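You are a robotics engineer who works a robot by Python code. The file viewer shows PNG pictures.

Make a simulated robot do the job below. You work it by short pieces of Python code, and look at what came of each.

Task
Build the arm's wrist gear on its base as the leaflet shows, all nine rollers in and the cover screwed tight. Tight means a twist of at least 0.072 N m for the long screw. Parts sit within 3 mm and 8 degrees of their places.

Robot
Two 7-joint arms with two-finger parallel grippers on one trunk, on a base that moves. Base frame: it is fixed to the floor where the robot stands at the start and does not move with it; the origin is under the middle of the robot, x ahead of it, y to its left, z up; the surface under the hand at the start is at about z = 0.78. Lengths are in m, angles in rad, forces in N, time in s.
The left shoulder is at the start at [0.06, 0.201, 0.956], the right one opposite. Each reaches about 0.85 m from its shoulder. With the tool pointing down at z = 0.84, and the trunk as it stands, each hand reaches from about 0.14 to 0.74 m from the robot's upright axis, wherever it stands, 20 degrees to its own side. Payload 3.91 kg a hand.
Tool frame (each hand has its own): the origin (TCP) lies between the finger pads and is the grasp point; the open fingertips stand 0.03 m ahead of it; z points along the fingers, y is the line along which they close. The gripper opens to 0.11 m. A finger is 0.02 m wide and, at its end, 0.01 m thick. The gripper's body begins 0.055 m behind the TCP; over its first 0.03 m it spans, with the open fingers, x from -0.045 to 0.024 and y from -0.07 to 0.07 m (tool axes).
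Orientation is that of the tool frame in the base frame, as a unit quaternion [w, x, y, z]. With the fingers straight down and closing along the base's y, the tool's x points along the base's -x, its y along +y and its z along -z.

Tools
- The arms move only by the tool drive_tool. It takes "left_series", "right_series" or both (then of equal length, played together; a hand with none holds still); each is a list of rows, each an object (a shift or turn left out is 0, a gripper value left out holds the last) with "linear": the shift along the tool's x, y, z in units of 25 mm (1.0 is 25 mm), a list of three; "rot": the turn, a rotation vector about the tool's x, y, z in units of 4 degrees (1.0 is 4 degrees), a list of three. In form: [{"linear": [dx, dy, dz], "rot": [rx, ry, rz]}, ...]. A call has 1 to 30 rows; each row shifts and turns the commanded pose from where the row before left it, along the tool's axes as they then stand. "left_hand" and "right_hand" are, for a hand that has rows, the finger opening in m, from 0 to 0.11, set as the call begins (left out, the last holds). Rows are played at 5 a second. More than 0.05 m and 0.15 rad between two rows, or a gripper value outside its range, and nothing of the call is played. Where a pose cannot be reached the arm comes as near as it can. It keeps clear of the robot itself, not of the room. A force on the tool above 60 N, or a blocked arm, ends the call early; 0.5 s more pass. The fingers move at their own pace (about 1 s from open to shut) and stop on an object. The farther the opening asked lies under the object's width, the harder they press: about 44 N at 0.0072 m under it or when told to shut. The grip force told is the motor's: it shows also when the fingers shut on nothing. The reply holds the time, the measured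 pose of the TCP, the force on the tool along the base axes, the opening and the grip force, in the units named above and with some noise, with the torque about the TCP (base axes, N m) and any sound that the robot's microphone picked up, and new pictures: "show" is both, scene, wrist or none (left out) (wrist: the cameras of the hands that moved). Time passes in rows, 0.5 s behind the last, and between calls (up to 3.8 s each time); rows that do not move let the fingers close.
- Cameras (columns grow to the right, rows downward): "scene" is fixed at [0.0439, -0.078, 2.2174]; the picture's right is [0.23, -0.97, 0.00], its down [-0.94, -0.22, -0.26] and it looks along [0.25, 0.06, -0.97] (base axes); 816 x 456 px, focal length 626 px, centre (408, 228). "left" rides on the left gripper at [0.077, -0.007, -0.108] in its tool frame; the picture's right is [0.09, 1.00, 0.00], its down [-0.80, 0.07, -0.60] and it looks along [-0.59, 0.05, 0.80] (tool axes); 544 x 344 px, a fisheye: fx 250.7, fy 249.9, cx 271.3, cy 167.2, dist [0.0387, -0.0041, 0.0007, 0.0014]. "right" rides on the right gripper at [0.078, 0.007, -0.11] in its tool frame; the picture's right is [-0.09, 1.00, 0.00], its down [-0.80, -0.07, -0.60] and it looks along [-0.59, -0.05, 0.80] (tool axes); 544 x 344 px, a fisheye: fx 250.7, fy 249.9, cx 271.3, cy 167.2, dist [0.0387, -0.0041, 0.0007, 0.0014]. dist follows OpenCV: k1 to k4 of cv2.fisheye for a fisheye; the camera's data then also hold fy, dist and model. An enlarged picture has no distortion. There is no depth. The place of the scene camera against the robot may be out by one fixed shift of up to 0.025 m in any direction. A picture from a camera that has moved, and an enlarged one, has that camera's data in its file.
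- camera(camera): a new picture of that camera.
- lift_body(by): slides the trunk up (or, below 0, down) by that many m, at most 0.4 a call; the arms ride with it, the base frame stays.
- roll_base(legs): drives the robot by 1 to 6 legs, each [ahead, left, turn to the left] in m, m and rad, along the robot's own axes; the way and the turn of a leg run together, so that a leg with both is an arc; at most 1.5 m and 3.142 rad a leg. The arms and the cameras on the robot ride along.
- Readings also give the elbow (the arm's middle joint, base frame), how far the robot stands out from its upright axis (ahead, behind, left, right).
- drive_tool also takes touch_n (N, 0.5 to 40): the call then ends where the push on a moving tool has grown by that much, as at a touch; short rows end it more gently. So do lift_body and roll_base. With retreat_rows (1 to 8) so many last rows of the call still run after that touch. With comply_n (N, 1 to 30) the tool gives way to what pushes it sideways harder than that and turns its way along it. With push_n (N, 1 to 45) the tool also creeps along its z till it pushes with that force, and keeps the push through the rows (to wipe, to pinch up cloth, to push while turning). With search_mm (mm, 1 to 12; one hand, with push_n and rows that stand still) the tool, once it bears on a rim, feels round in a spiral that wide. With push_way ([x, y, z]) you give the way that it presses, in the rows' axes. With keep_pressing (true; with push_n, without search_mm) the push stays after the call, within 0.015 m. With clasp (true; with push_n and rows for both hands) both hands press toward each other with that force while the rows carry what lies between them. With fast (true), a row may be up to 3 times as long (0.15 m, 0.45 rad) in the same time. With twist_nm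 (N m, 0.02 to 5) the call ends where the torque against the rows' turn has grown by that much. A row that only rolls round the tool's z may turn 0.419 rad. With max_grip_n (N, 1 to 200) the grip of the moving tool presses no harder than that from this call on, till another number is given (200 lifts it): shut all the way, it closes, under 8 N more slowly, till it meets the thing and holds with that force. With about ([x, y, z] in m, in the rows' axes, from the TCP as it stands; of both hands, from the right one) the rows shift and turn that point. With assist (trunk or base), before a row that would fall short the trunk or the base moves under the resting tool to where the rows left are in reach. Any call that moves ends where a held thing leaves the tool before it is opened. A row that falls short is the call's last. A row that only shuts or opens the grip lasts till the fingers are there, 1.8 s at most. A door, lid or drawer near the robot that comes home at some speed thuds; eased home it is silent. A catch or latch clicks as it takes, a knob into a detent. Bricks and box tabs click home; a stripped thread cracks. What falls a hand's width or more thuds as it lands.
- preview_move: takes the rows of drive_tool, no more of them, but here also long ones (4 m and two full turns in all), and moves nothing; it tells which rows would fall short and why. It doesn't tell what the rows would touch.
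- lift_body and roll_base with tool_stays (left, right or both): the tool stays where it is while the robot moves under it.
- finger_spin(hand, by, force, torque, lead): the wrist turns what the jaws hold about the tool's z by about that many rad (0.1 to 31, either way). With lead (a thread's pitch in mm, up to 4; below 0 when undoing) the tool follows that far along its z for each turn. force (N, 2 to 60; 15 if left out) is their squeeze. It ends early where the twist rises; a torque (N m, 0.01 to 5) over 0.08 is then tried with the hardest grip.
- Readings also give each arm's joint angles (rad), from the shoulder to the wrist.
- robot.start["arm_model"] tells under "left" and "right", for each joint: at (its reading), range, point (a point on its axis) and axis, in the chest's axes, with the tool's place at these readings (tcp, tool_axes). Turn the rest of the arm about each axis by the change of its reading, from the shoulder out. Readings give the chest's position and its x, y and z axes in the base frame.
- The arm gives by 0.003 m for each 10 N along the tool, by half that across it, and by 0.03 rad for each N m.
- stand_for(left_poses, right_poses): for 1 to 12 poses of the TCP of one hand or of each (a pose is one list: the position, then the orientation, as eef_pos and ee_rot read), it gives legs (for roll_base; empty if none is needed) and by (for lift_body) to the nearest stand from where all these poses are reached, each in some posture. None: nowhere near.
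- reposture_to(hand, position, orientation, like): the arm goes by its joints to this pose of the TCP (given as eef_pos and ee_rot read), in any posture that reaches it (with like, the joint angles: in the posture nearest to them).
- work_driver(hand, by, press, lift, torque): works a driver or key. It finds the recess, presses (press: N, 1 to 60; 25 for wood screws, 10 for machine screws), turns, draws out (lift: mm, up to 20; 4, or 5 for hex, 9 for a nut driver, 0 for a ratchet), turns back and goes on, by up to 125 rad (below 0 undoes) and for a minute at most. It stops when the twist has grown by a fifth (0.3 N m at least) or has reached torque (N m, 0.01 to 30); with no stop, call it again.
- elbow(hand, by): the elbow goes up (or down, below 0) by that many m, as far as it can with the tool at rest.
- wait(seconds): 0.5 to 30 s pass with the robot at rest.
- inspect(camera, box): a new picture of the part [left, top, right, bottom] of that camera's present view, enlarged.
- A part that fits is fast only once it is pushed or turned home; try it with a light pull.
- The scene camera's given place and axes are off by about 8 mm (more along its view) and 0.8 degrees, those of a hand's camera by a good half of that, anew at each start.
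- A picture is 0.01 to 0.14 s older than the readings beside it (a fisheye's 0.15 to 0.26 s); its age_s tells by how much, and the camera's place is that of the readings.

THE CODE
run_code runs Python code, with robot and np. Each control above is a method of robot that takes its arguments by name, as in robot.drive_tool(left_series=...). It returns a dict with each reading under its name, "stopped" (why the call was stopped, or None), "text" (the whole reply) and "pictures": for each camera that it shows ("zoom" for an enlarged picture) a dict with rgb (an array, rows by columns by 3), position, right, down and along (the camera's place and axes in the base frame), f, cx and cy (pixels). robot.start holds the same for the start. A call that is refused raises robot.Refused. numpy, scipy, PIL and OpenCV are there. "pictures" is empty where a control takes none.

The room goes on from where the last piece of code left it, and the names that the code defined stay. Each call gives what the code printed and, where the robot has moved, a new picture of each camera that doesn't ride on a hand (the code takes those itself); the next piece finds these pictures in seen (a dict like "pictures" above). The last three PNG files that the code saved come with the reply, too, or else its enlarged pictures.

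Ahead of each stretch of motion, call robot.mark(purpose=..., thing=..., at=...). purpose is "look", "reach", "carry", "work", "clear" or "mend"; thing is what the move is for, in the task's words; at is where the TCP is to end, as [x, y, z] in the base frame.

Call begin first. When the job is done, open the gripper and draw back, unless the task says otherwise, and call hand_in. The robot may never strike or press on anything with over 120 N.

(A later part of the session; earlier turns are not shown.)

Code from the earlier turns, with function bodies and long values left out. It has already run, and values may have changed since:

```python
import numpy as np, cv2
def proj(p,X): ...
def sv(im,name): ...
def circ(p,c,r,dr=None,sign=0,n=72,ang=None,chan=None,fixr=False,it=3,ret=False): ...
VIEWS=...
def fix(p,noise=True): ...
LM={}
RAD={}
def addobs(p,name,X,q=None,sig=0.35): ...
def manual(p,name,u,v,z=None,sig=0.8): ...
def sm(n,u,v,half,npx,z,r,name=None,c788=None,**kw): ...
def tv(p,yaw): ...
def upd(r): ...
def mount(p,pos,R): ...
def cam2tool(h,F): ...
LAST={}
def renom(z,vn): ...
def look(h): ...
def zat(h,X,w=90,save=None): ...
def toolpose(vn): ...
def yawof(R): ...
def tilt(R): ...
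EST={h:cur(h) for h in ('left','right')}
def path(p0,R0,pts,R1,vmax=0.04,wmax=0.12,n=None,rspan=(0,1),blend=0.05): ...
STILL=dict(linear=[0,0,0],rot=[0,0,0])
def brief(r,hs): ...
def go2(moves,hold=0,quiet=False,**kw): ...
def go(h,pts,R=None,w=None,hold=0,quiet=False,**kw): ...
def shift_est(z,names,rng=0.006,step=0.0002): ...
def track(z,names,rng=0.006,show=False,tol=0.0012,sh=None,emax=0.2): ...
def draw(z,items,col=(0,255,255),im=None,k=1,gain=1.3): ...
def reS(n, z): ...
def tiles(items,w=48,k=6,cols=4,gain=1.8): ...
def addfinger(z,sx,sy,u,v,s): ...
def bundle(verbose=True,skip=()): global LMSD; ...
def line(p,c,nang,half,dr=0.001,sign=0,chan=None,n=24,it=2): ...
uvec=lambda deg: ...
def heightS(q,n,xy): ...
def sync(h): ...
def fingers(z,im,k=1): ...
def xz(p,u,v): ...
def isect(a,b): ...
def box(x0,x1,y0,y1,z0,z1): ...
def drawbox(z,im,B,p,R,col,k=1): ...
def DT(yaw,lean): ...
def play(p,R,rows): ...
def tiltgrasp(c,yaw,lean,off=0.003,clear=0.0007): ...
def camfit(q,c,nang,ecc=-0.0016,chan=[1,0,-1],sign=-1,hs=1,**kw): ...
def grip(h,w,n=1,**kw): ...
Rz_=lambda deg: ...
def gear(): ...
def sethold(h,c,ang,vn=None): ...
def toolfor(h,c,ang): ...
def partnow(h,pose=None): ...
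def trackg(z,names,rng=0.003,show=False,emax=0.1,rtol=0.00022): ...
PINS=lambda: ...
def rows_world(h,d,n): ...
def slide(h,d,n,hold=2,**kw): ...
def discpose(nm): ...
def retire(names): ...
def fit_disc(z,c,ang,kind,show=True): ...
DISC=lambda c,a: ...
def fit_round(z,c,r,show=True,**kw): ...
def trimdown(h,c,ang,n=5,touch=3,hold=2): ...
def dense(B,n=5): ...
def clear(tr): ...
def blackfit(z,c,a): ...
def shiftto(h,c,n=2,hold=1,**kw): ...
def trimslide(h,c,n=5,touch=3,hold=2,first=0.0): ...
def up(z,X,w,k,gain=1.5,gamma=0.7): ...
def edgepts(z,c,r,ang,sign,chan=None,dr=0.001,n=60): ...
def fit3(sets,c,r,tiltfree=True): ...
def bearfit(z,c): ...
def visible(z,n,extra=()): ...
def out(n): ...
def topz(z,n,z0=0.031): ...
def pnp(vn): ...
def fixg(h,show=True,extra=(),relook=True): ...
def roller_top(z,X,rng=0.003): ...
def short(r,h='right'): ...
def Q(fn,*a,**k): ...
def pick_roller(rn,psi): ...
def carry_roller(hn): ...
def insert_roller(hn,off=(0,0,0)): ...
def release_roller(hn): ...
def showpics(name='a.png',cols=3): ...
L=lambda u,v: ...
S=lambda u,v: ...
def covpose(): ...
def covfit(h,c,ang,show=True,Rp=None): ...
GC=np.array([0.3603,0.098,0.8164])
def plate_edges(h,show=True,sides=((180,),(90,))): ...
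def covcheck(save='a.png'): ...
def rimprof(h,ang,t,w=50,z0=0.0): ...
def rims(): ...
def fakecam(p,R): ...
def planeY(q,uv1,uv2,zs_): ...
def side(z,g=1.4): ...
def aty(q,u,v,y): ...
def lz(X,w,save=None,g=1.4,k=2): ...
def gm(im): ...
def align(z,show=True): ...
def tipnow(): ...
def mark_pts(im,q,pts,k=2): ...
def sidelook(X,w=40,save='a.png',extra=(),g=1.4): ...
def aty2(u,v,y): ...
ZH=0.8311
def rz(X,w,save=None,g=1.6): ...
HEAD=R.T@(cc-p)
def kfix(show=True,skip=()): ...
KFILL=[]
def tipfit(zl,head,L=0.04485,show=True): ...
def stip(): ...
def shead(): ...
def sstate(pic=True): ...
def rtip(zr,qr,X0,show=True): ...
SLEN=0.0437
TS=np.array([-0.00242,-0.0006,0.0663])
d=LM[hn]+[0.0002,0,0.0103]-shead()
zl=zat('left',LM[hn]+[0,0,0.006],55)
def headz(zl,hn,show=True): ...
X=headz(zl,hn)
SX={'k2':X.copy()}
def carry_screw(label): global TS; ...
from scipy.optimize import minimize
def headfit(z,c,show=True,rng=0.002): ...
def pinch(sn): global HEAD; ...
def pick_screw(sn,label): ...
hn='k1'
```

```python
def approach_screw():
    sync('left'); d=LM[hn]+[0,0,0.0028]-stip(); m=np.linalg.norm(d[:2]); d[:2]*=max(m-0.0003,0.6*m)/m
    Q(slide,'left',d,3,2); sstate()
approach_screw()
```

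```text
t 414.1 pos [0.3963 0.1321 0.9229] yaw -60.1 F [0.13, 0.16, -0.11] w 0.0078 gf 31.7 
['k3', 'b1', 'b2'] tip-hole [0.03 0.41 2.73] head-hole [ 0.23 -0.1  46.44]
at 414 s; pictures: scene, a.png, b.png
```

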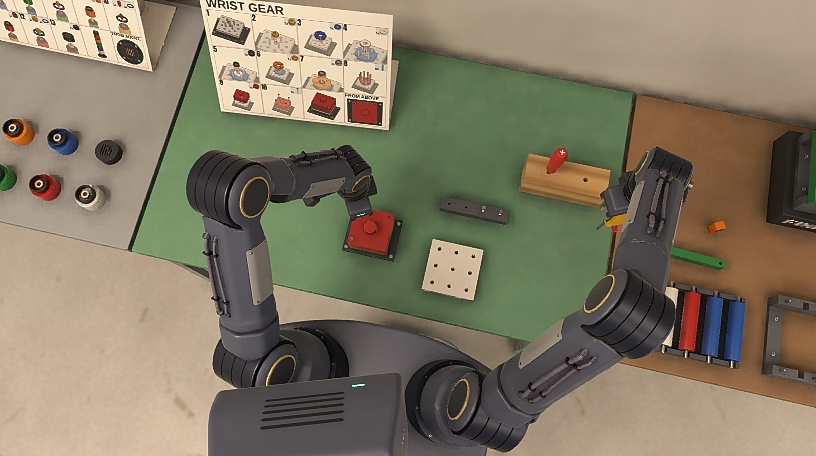

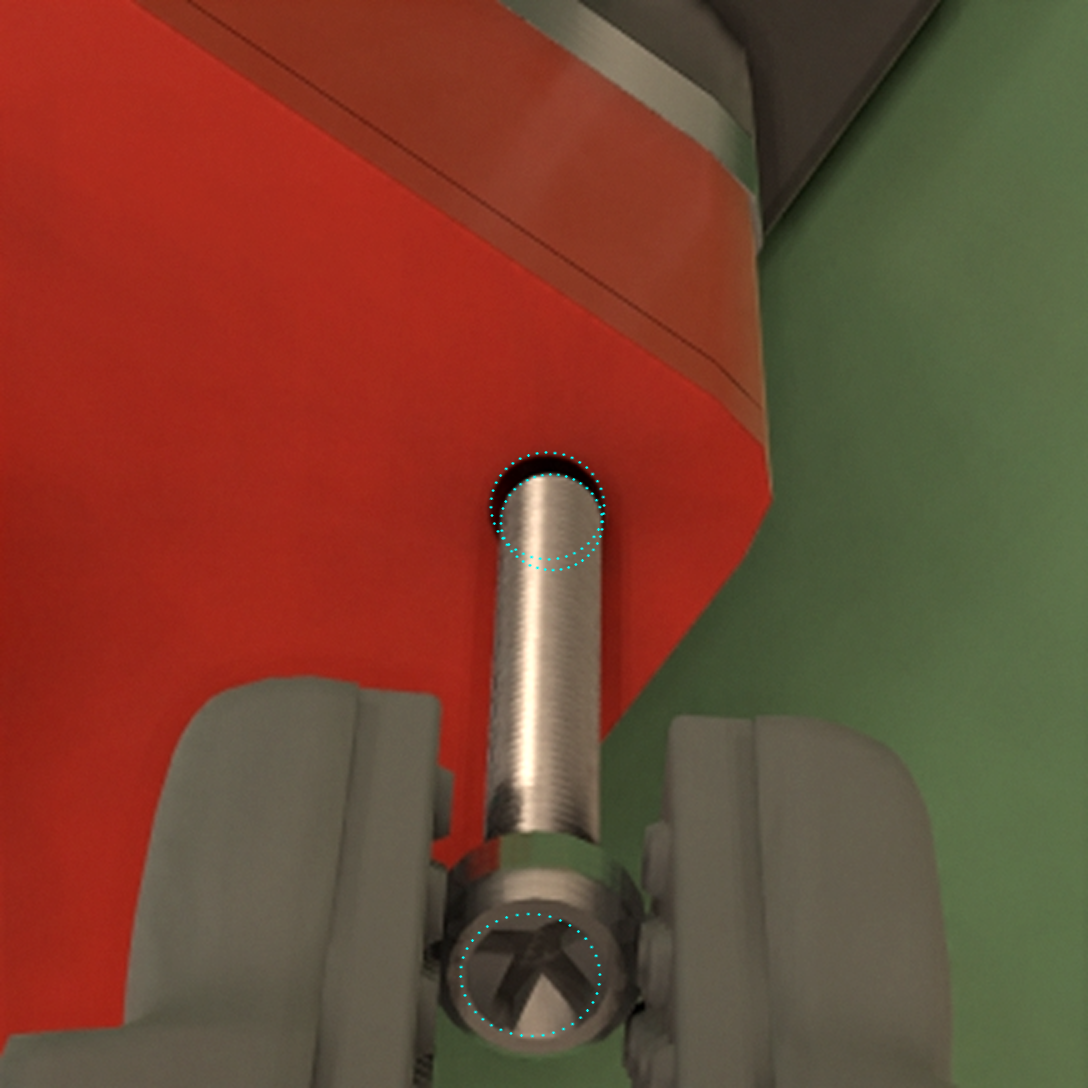

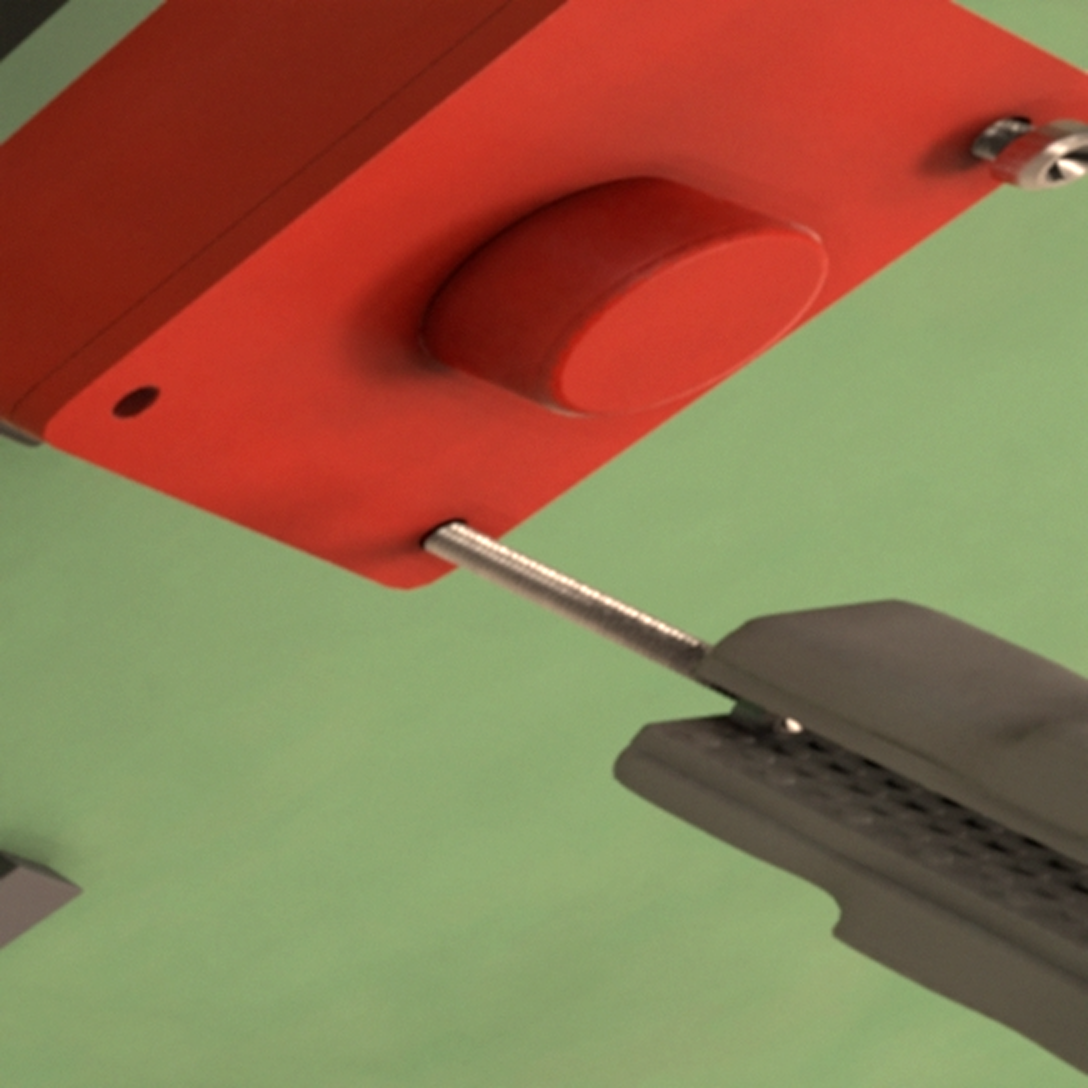

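```python
def insert_screw(lat=0.6):
    sync('left'); dt=LM[hn]-stip(); dh=LM[hn]+[0.0002,0,0.0108]-shead()
    d1=np.r_[dt[:2]*lat,-0.0008]; rest=dh-d1-[0,0,-0.006]; rest[:2]*=0.8
    rows=rows_world('left',d1,1)+rows_world('left',[0,0,-0.006],3)+rows_world('left',rest,8)+[STILL]
    r=upd(robot.drive_tool(left_series=rows,touch_n=2.5)); brief(r,['left']); sstate(); return r
def release_screw(label):
    sync('left'); robot.mark(purpose='clear',thing=label,at=[float(x) for x in EST['left'][0]+[0,0,0.03]])
    Q(grip,'left',0.02,2); KFILL.append(hn); print(kfix(show=False))
    zl=zat('left',LM[hn]+[0,0,0.006],55); zr=rz(LM[hn]+[0,0,0.005],40,'b.png')
    c1,_,_=headfit(zl,LM[hn]+[0.0003,0,0.0085]); SX[hn]=c1; sv(draw(zl,[(c1,0.0028)],k=2,gain=1.4),'a.png')
r=insert_screw(0.3)
if not r['stopped']: release_screw('second screw')
```

```text
left pos [0.3955 0.1315 0.8864] yaw -60.00 tilt [-0.4   0.23] F [-1.8, -0.6, -0.3] T [0.0, 0.06, -0.02] w 0.0078 gf 31.0
t 416.9 stopped None trunk [-0.571, 0.019] {"left joints allow a turn about the tool's z of": [2.967, -4.712]}
['b1', 'b2'] tip-hole [  0.36  -0.19 -32.96] head-hole [ 0.69 -0.73 10.75]
  t 417.9 pos [0.3953 0.1316 0.8866] yaw -60.0 F [-0.52, 0.21, -0.15] w 0.0198 gf 0.0 
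['k3', 'b1', 'b2']
head [0.12 0.06] score 9.92
at 418 s; pictures: scene, b.png, a.png
```

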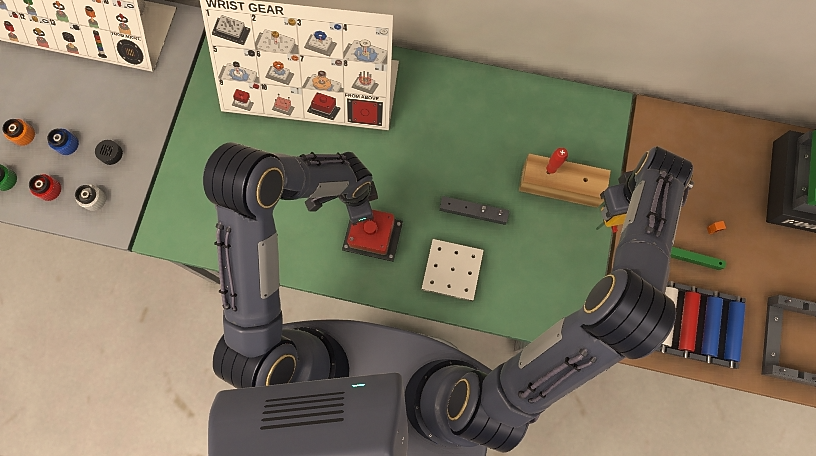

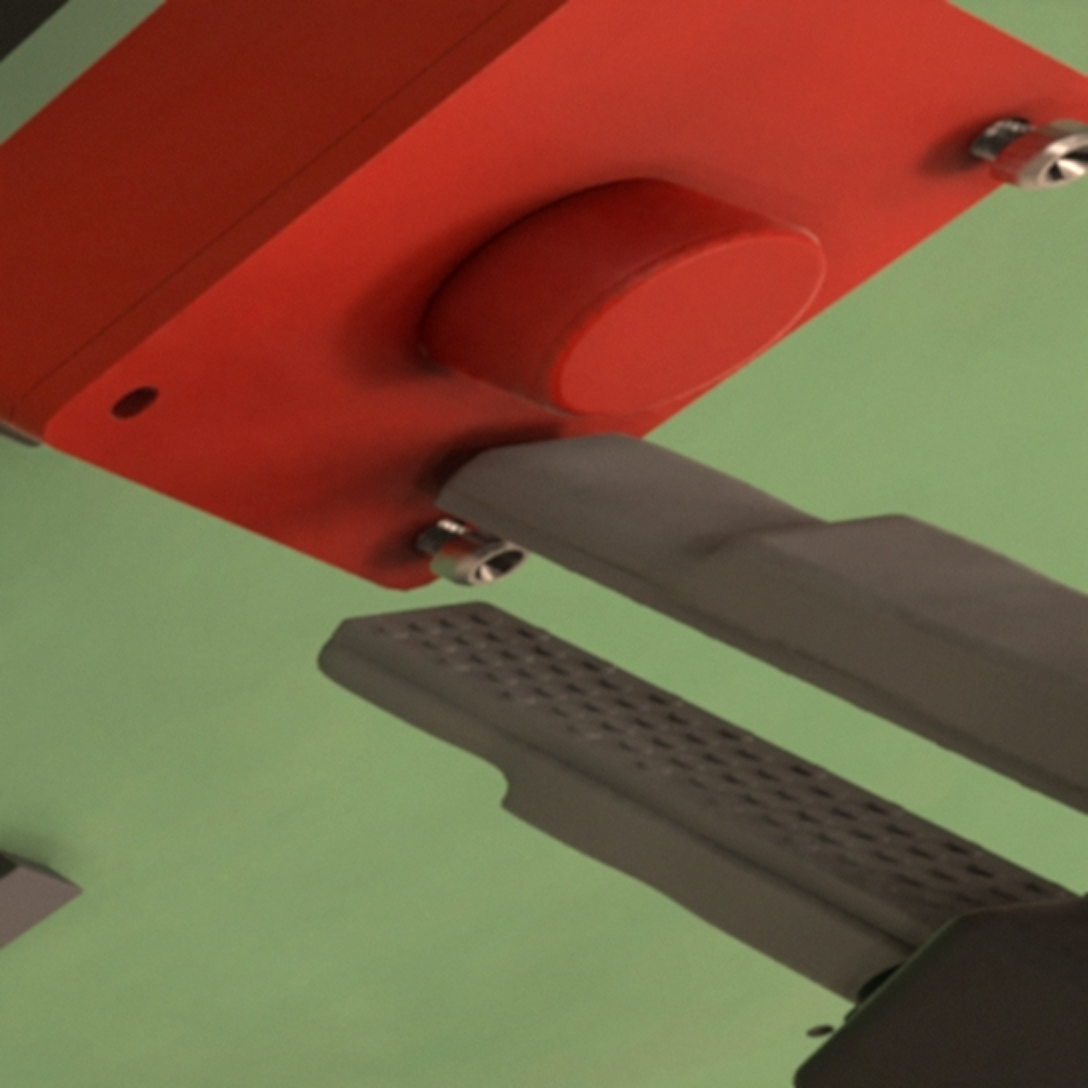

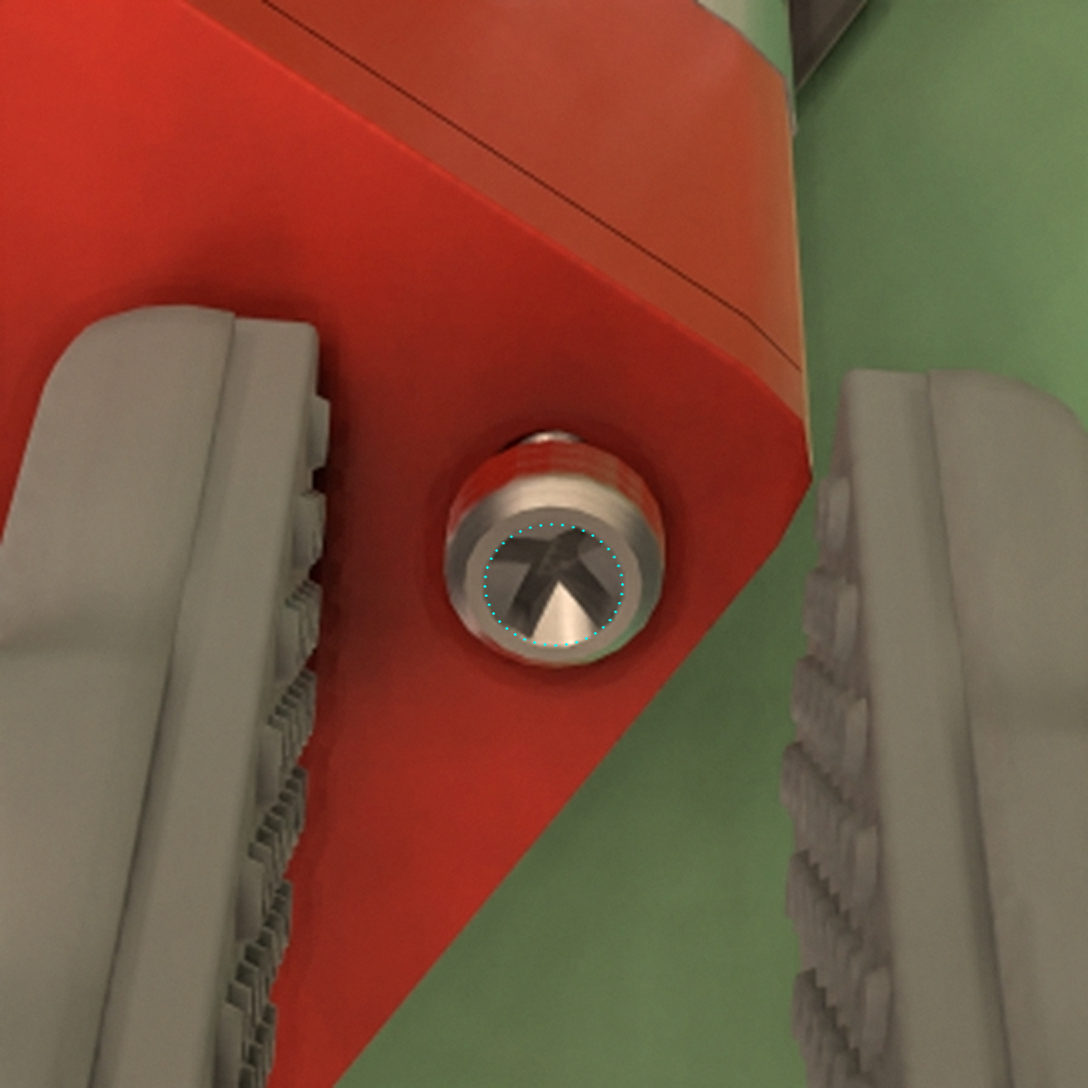

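```python
_kfix0=kfix
def kfix(show=True,skip=()):
    got=_kfix0(show,skip); F=VIEWS[LAST['left']]['F']
    for n in KFILL:
        m='H'+n
        if n not in SX or n in skip: continue
        LM[m]=SX[n]; RAD[m]=0.004; u,v=proj(fix(F),LM[m])[0]
        if not(20<u<524 and 12<v<330 and np.hypot(u-271,v-167)<260) or not visible(F,m,[(GC[:2],0.015,0.853,0.872)]): continue
        z=zat('left',LM[m],50); c,_,_=headfit(z,LM[m],show=False,rng=0.0012); addobs(z,m,c,fix(z),sig=1.0); got.append(m)
        if show: print(m,((c-LM[m])*1e3).round(2))
    pnp(LAST['left']); return got
pick_screw('s2','third screw')
hn='k3'; carry_screw('third screw')
```

```text
t 421.6 pos [ 0.4716 -0.1426  0.8709] yaw -60.0 F [0.23, 0.09, -0.09] w 0.0198 gf 0.2 
head [ 0.4  -0.66] score 8.79
in tool [ 0.61 -0.37 39.34]
  t 422.7 pos [ 0.4704 -0.1407  0.8543] yaw -60.0 F [-0.5, 1.3, 0.3] w 0.0198 gf 0.1 
  t 424.8 pos [ 0.4712 -0.1416  0.8547] yaw -60.0 F [0.06, 0.24, -0.03] w 0.0082 gf 14.7 
head [-0.07  0.11] score 9.23
held [-0.46 -0.01 23.47]
  t 429.1 pos [0.3256 0.0627 0.9304] yaw -60.0 F [-0.07, 0.08, -0.59] w 0.0082 gf 14.2 
k0 [ 0.5  -0.47  0.  ] 2.81 0.026 
k3 [ 0.59 -0.31  0.  ] 2.89 0.045 
b1 [ 0.33 -0.27  0.  ] 3.97 0.019 
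b2 [ 0.42 -0.22  0.  ] 3.94 0.019 
Hk2 [-0.08 -0.39  0.  ]
Hk1 [-0.35 -0.11  0.  ]
['k0', 'k3', 'b1', 'b2', 'Hk2', 'Hk1']
tip in tool [ 0.08 -0.13 67.18] 0.02
tip-hole [-1.2   0.37 10.21] head-hole [-0.6  -0.18 53.92]
at 429 s; pictures: scene, c.png, a.png, b.png
```

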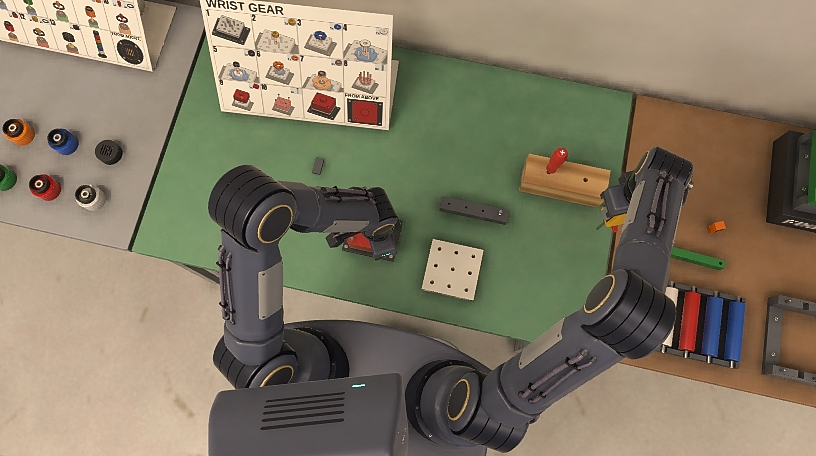

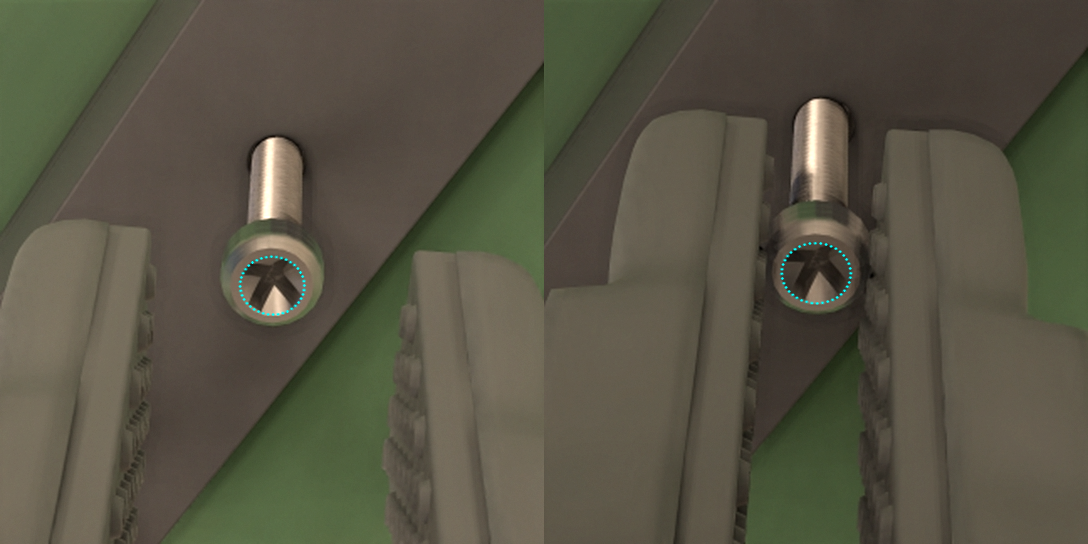

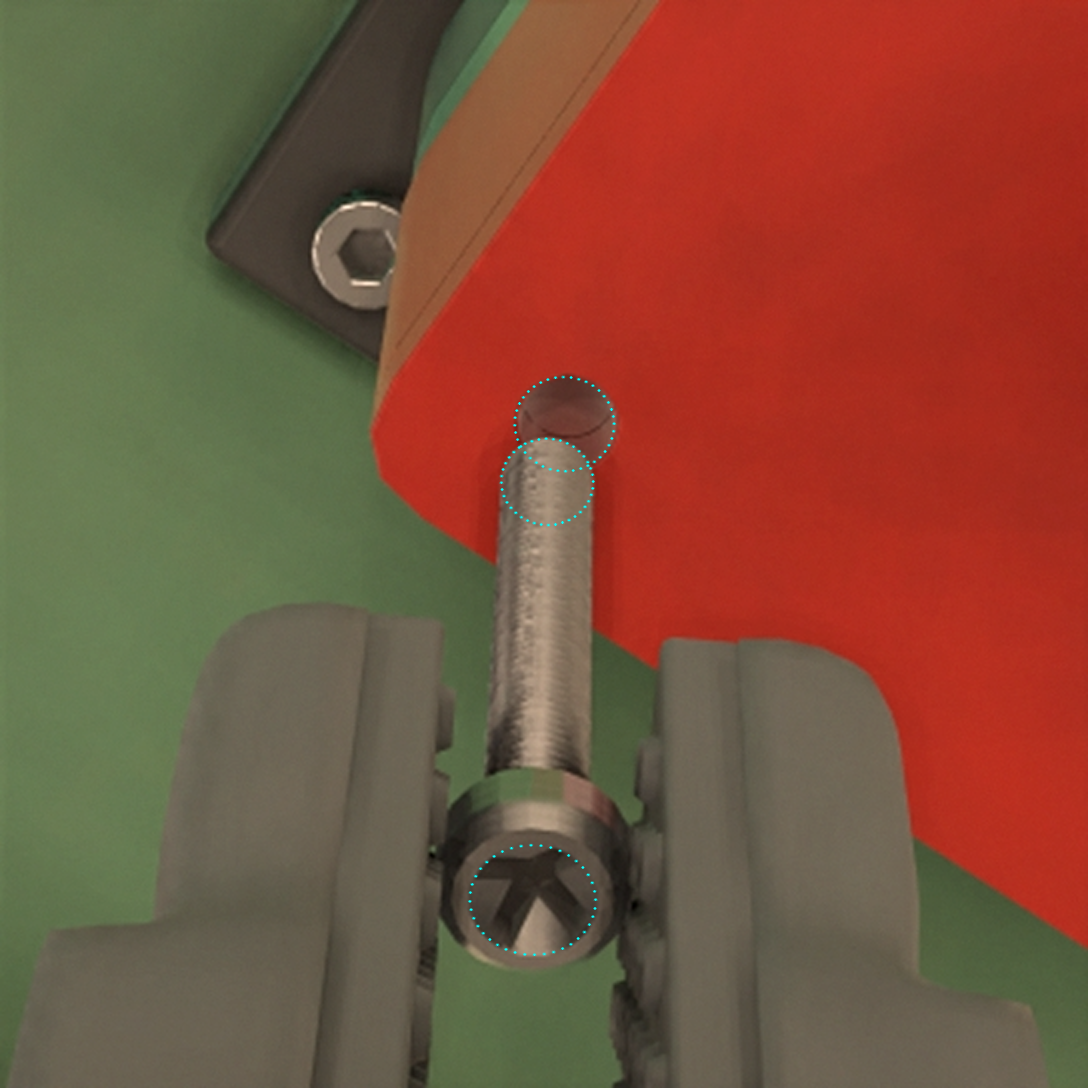

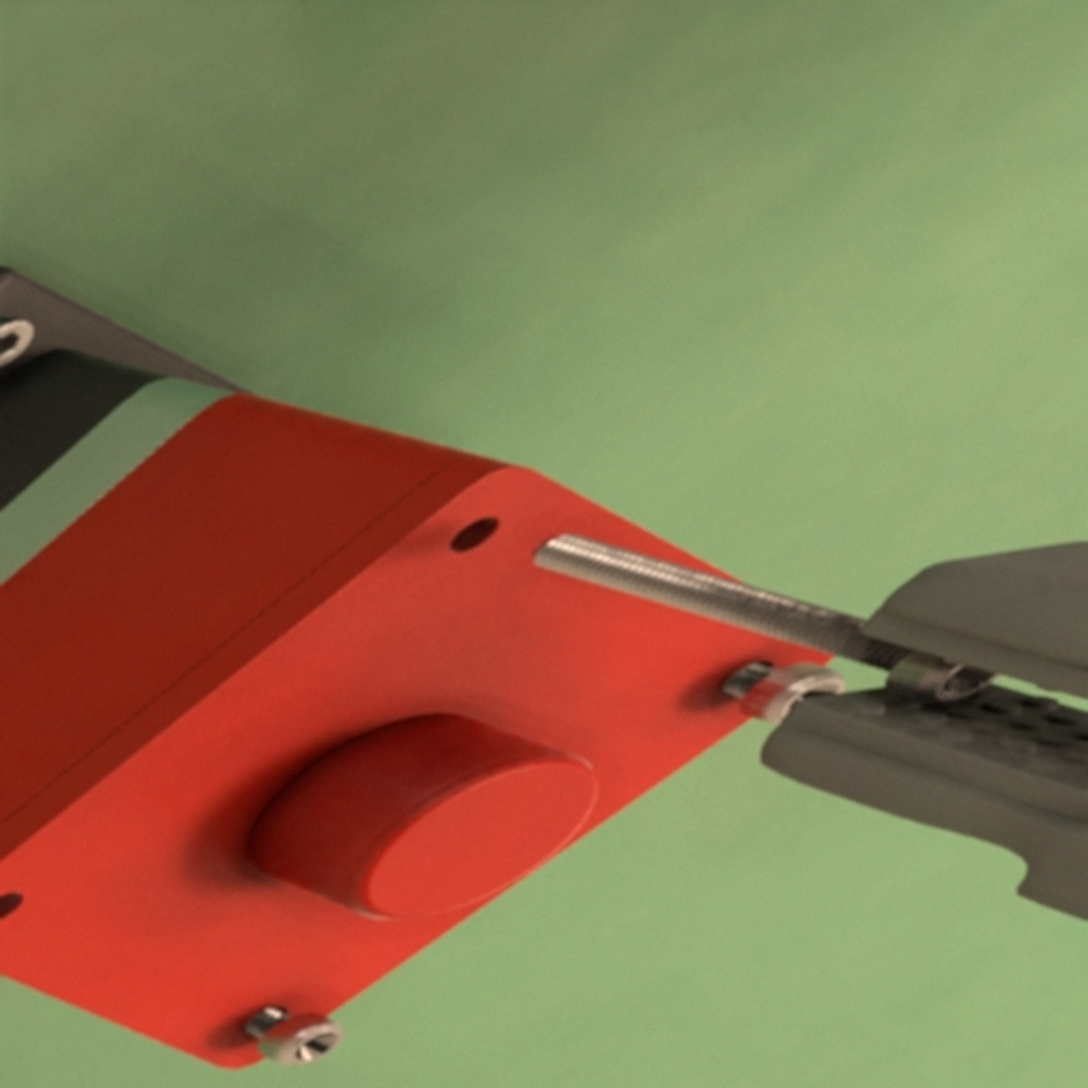

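```python
approach_screw()
```

```text
t 430.2 pos [0.3256 0.0641 0.9231] yaw -60.0 F [0.02, 0.15, 0.05] w 0.0082 gf 14.3 
['k0', 'b1', 'b2', 'Hk2', 'Hk1'] tip-hole [ 0.23 -0.02  2.72] head-hole [ 0.78 -0.54 46.42]
at 430 s; pictures: scene, a.png, b.png
```

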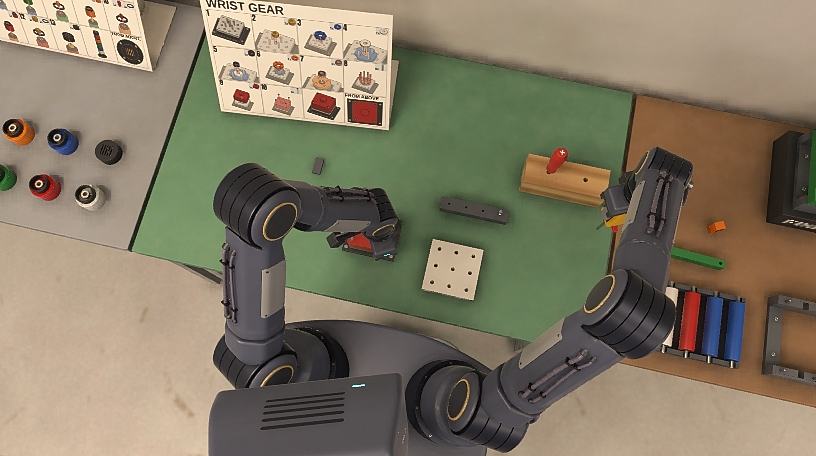

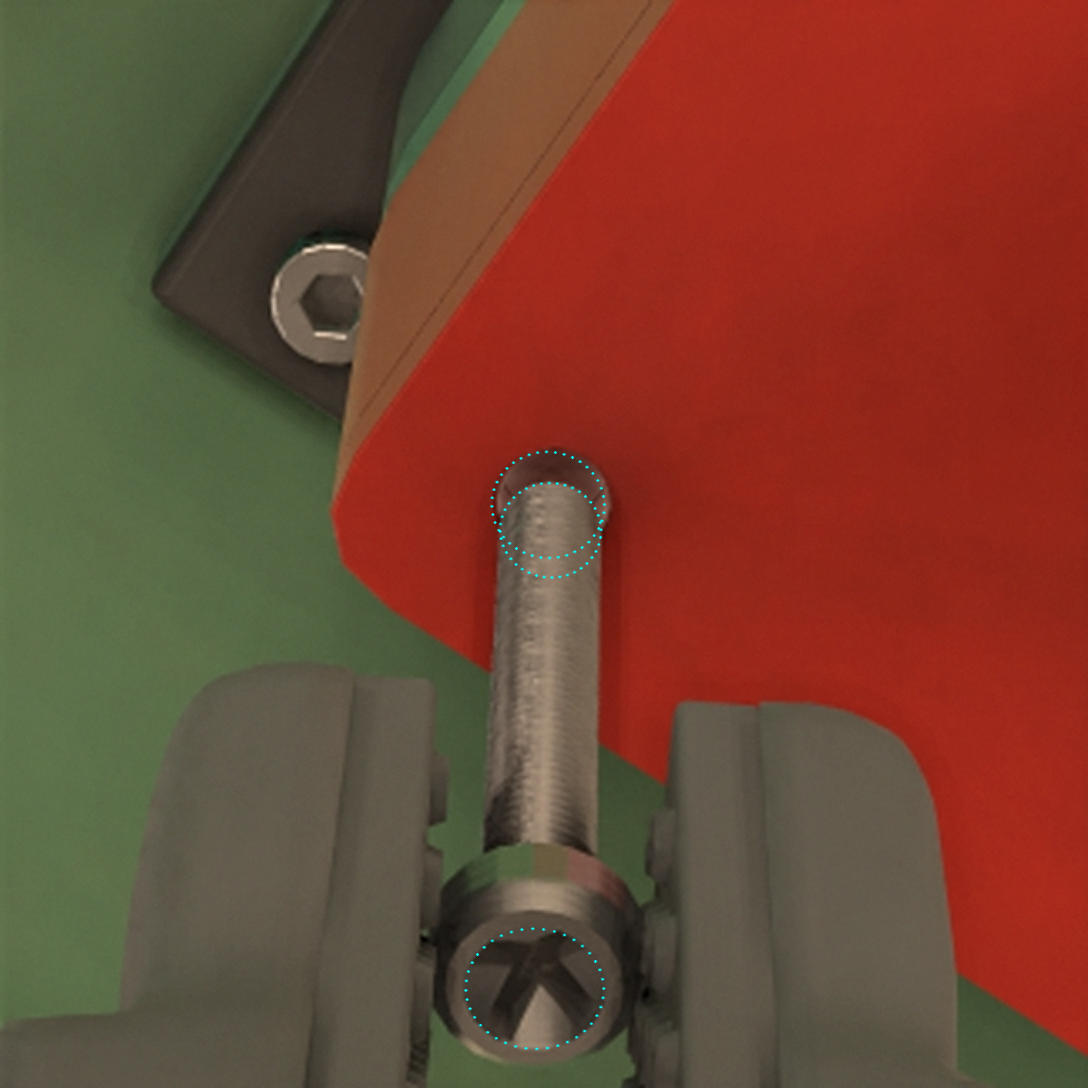

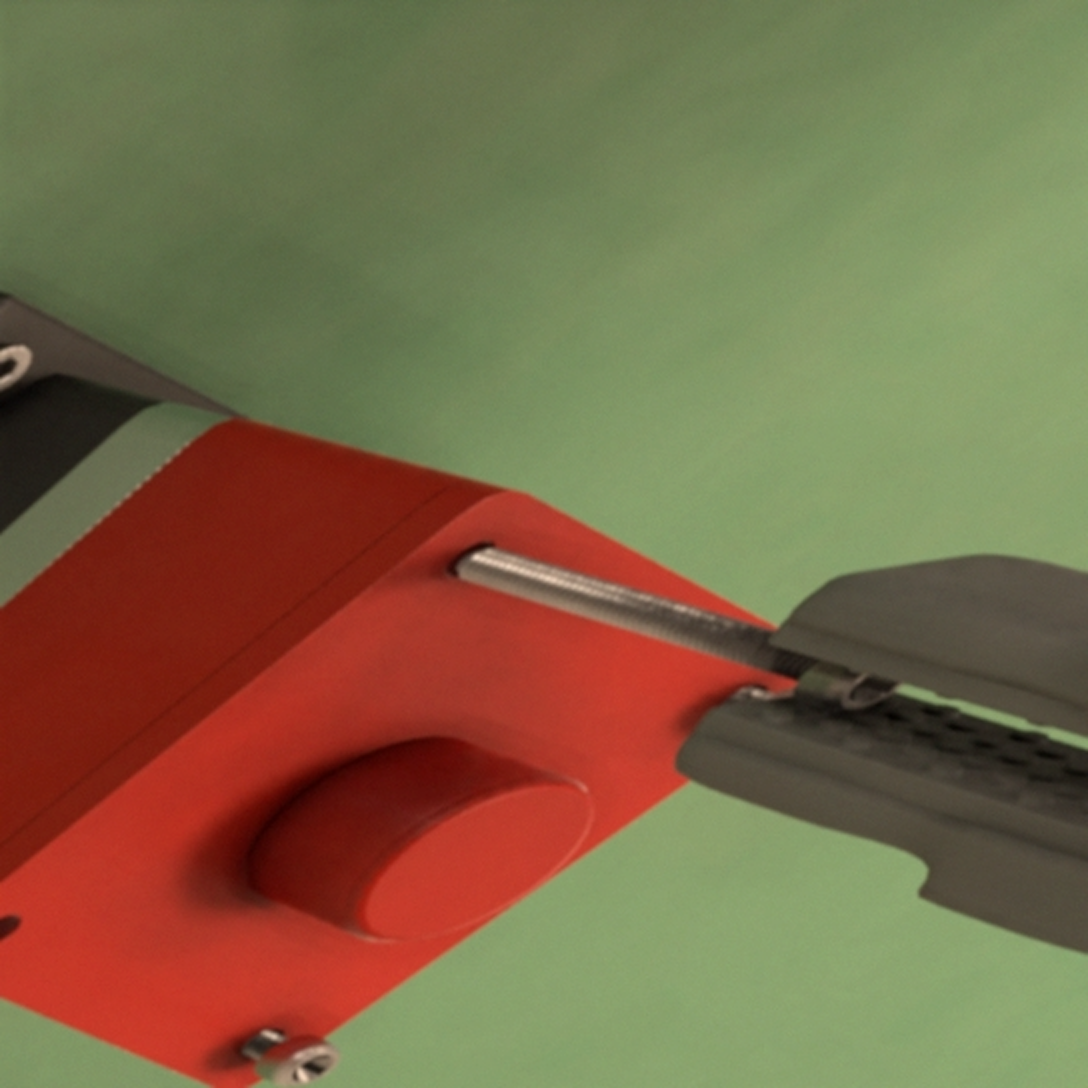

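```python
r=insert_screw(0.0)
if not r['stopped']: release_screw('third screw')
```

```text
left pos [0.3251 0.0648 0.8869] yaw -60.00 tilt [-0.3   0.17] F [0.6, 0.0, -0.3] T [-0.02, 0.0, -0.01] w 0.0082 gf 14.7
t 433.1 stopped None trunk [-0.571, 0.019] {"left joints allow a turn about the tool's z of": [3.491, -4.712]}
['b2', 'Hk2', 'Hk1'] tip-hole [  0.05   0.34 -33.18] head-hole [ 0.6  -0.17 10.53]
  t 433.9 pos [0.3245 0.0638 0.8872] yaw -60.0 F [0.09, 0.16, -0.06] w 0.0203 gf 0.0 
['k0', 'b2', 'Hk2', 'Hk1']
head [0.16 0.47] score 9.19
at 434 s; pictures: scene, b.png, a.png
```

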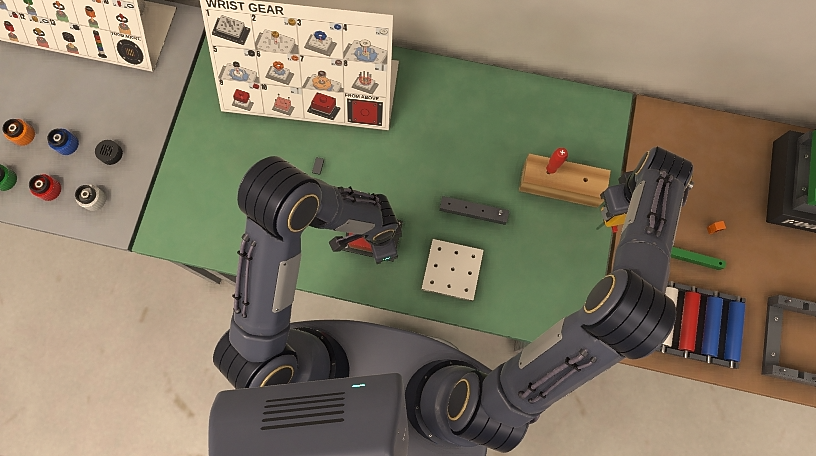

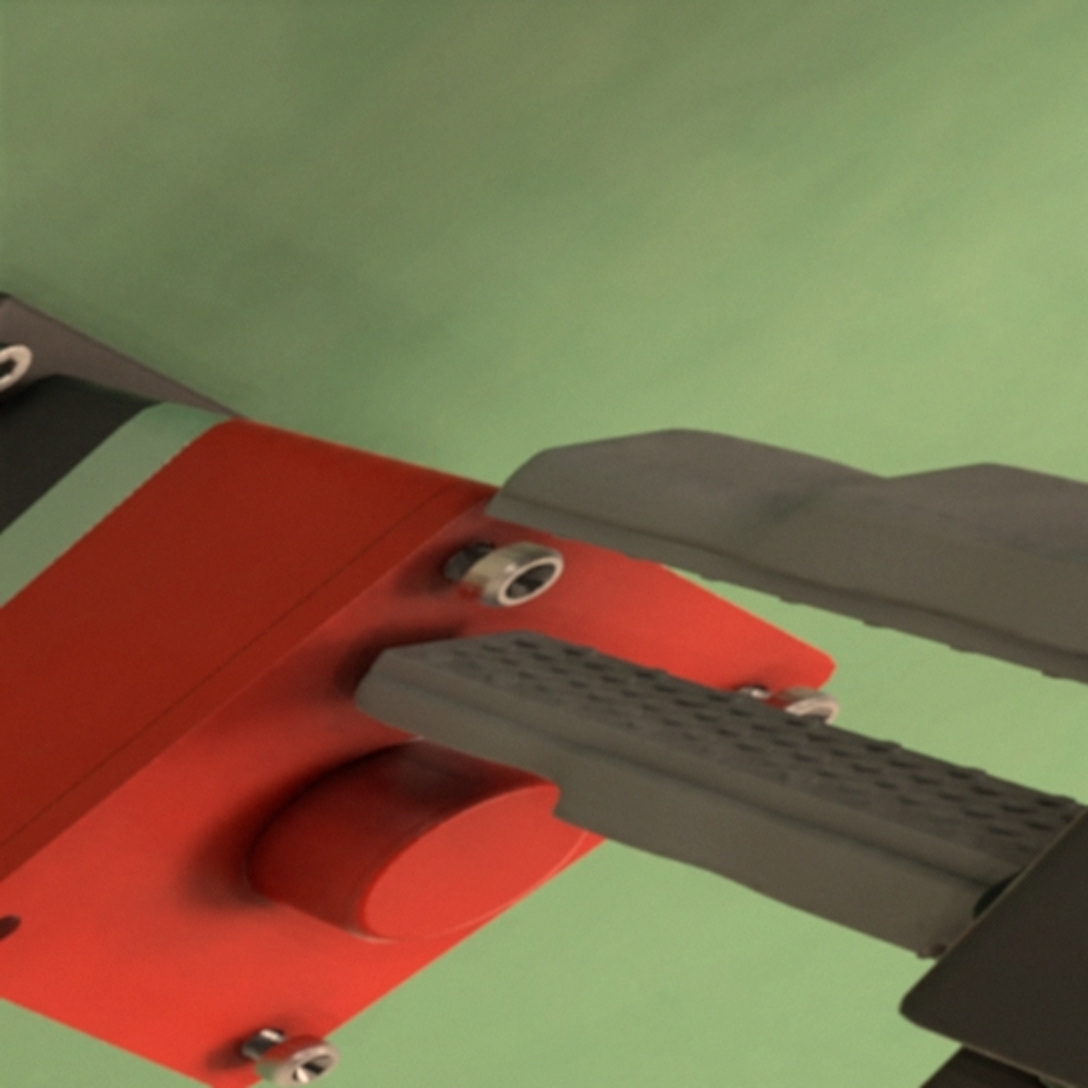

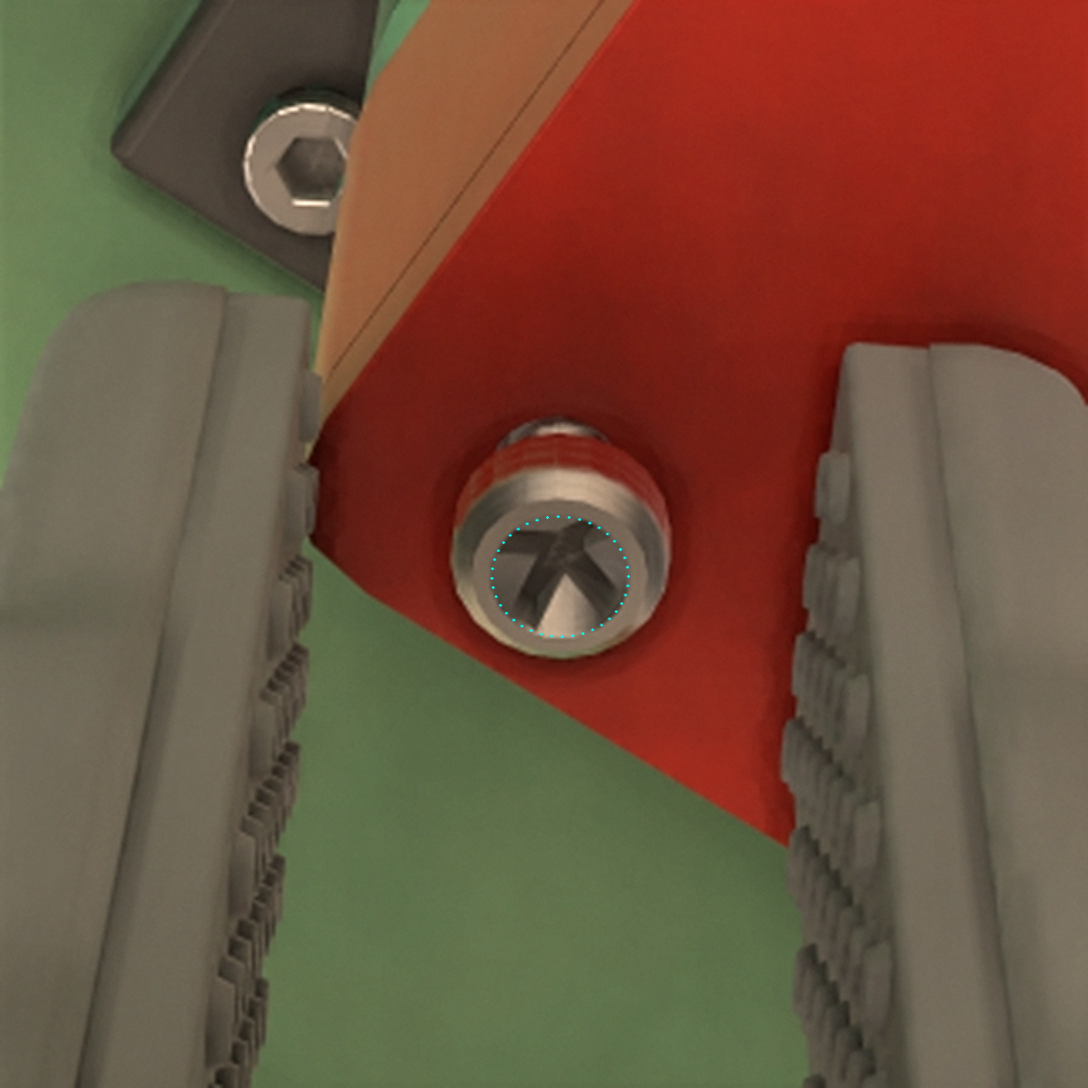

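```python
pick_screw('s3','fourth screw')
hn='k0'; carry_screw('fourth screw')
```

```text
t 437.6 pos [ 0.4715 -0.182   0.8715] yaw -60.2 F [-0.03, 0.11, 0.2] w 0.0203 gf 0.0 
head [ 0.12 -0.2 ] score 8.65
in tool [ 0.55 -0.91 41.43]
  t 438.8 pos [ 0.4687 -0.1816  0.8522] yaw -60.2 F [-0.1, -0.4, -0.3] w 0.0203 gf 0.0 
  t 439.9 pos [ 0.4699 -0.1809  0.8511] yaw -60.1 F [-0.07, 0.01, 0.14] w 0.0083 gf 9.0 
head [-0.33  0.76] score 10.48
held [-0.38  0.1  20.98]
  t 444.2 pos [0.3934 0.0635 0.9294] yaw -60.1 F [-0.16, 0.03, -0.16] w 0.0079 gf 31.0 
k0 [-0.68 -0.64  0.  ] 2.85 0.034 
b1 [-0.73 -0.59  0.  ] 3.96 0.014 
Hk1 [ 0.03 -0.03  0.  ]
Hk3 [ 0.23 -0.01  0.  ]
['k0', 'b1', 'Hk1', 'Hk3']
tip in tool [-0.3   0.04 64.69] 0.027
tip-hole [-1.32  0.12 12.  ] head-hole [-1.08 -0.09 55.71]
at 444 s; pictures: scene, c.png, a.png, b.png
```

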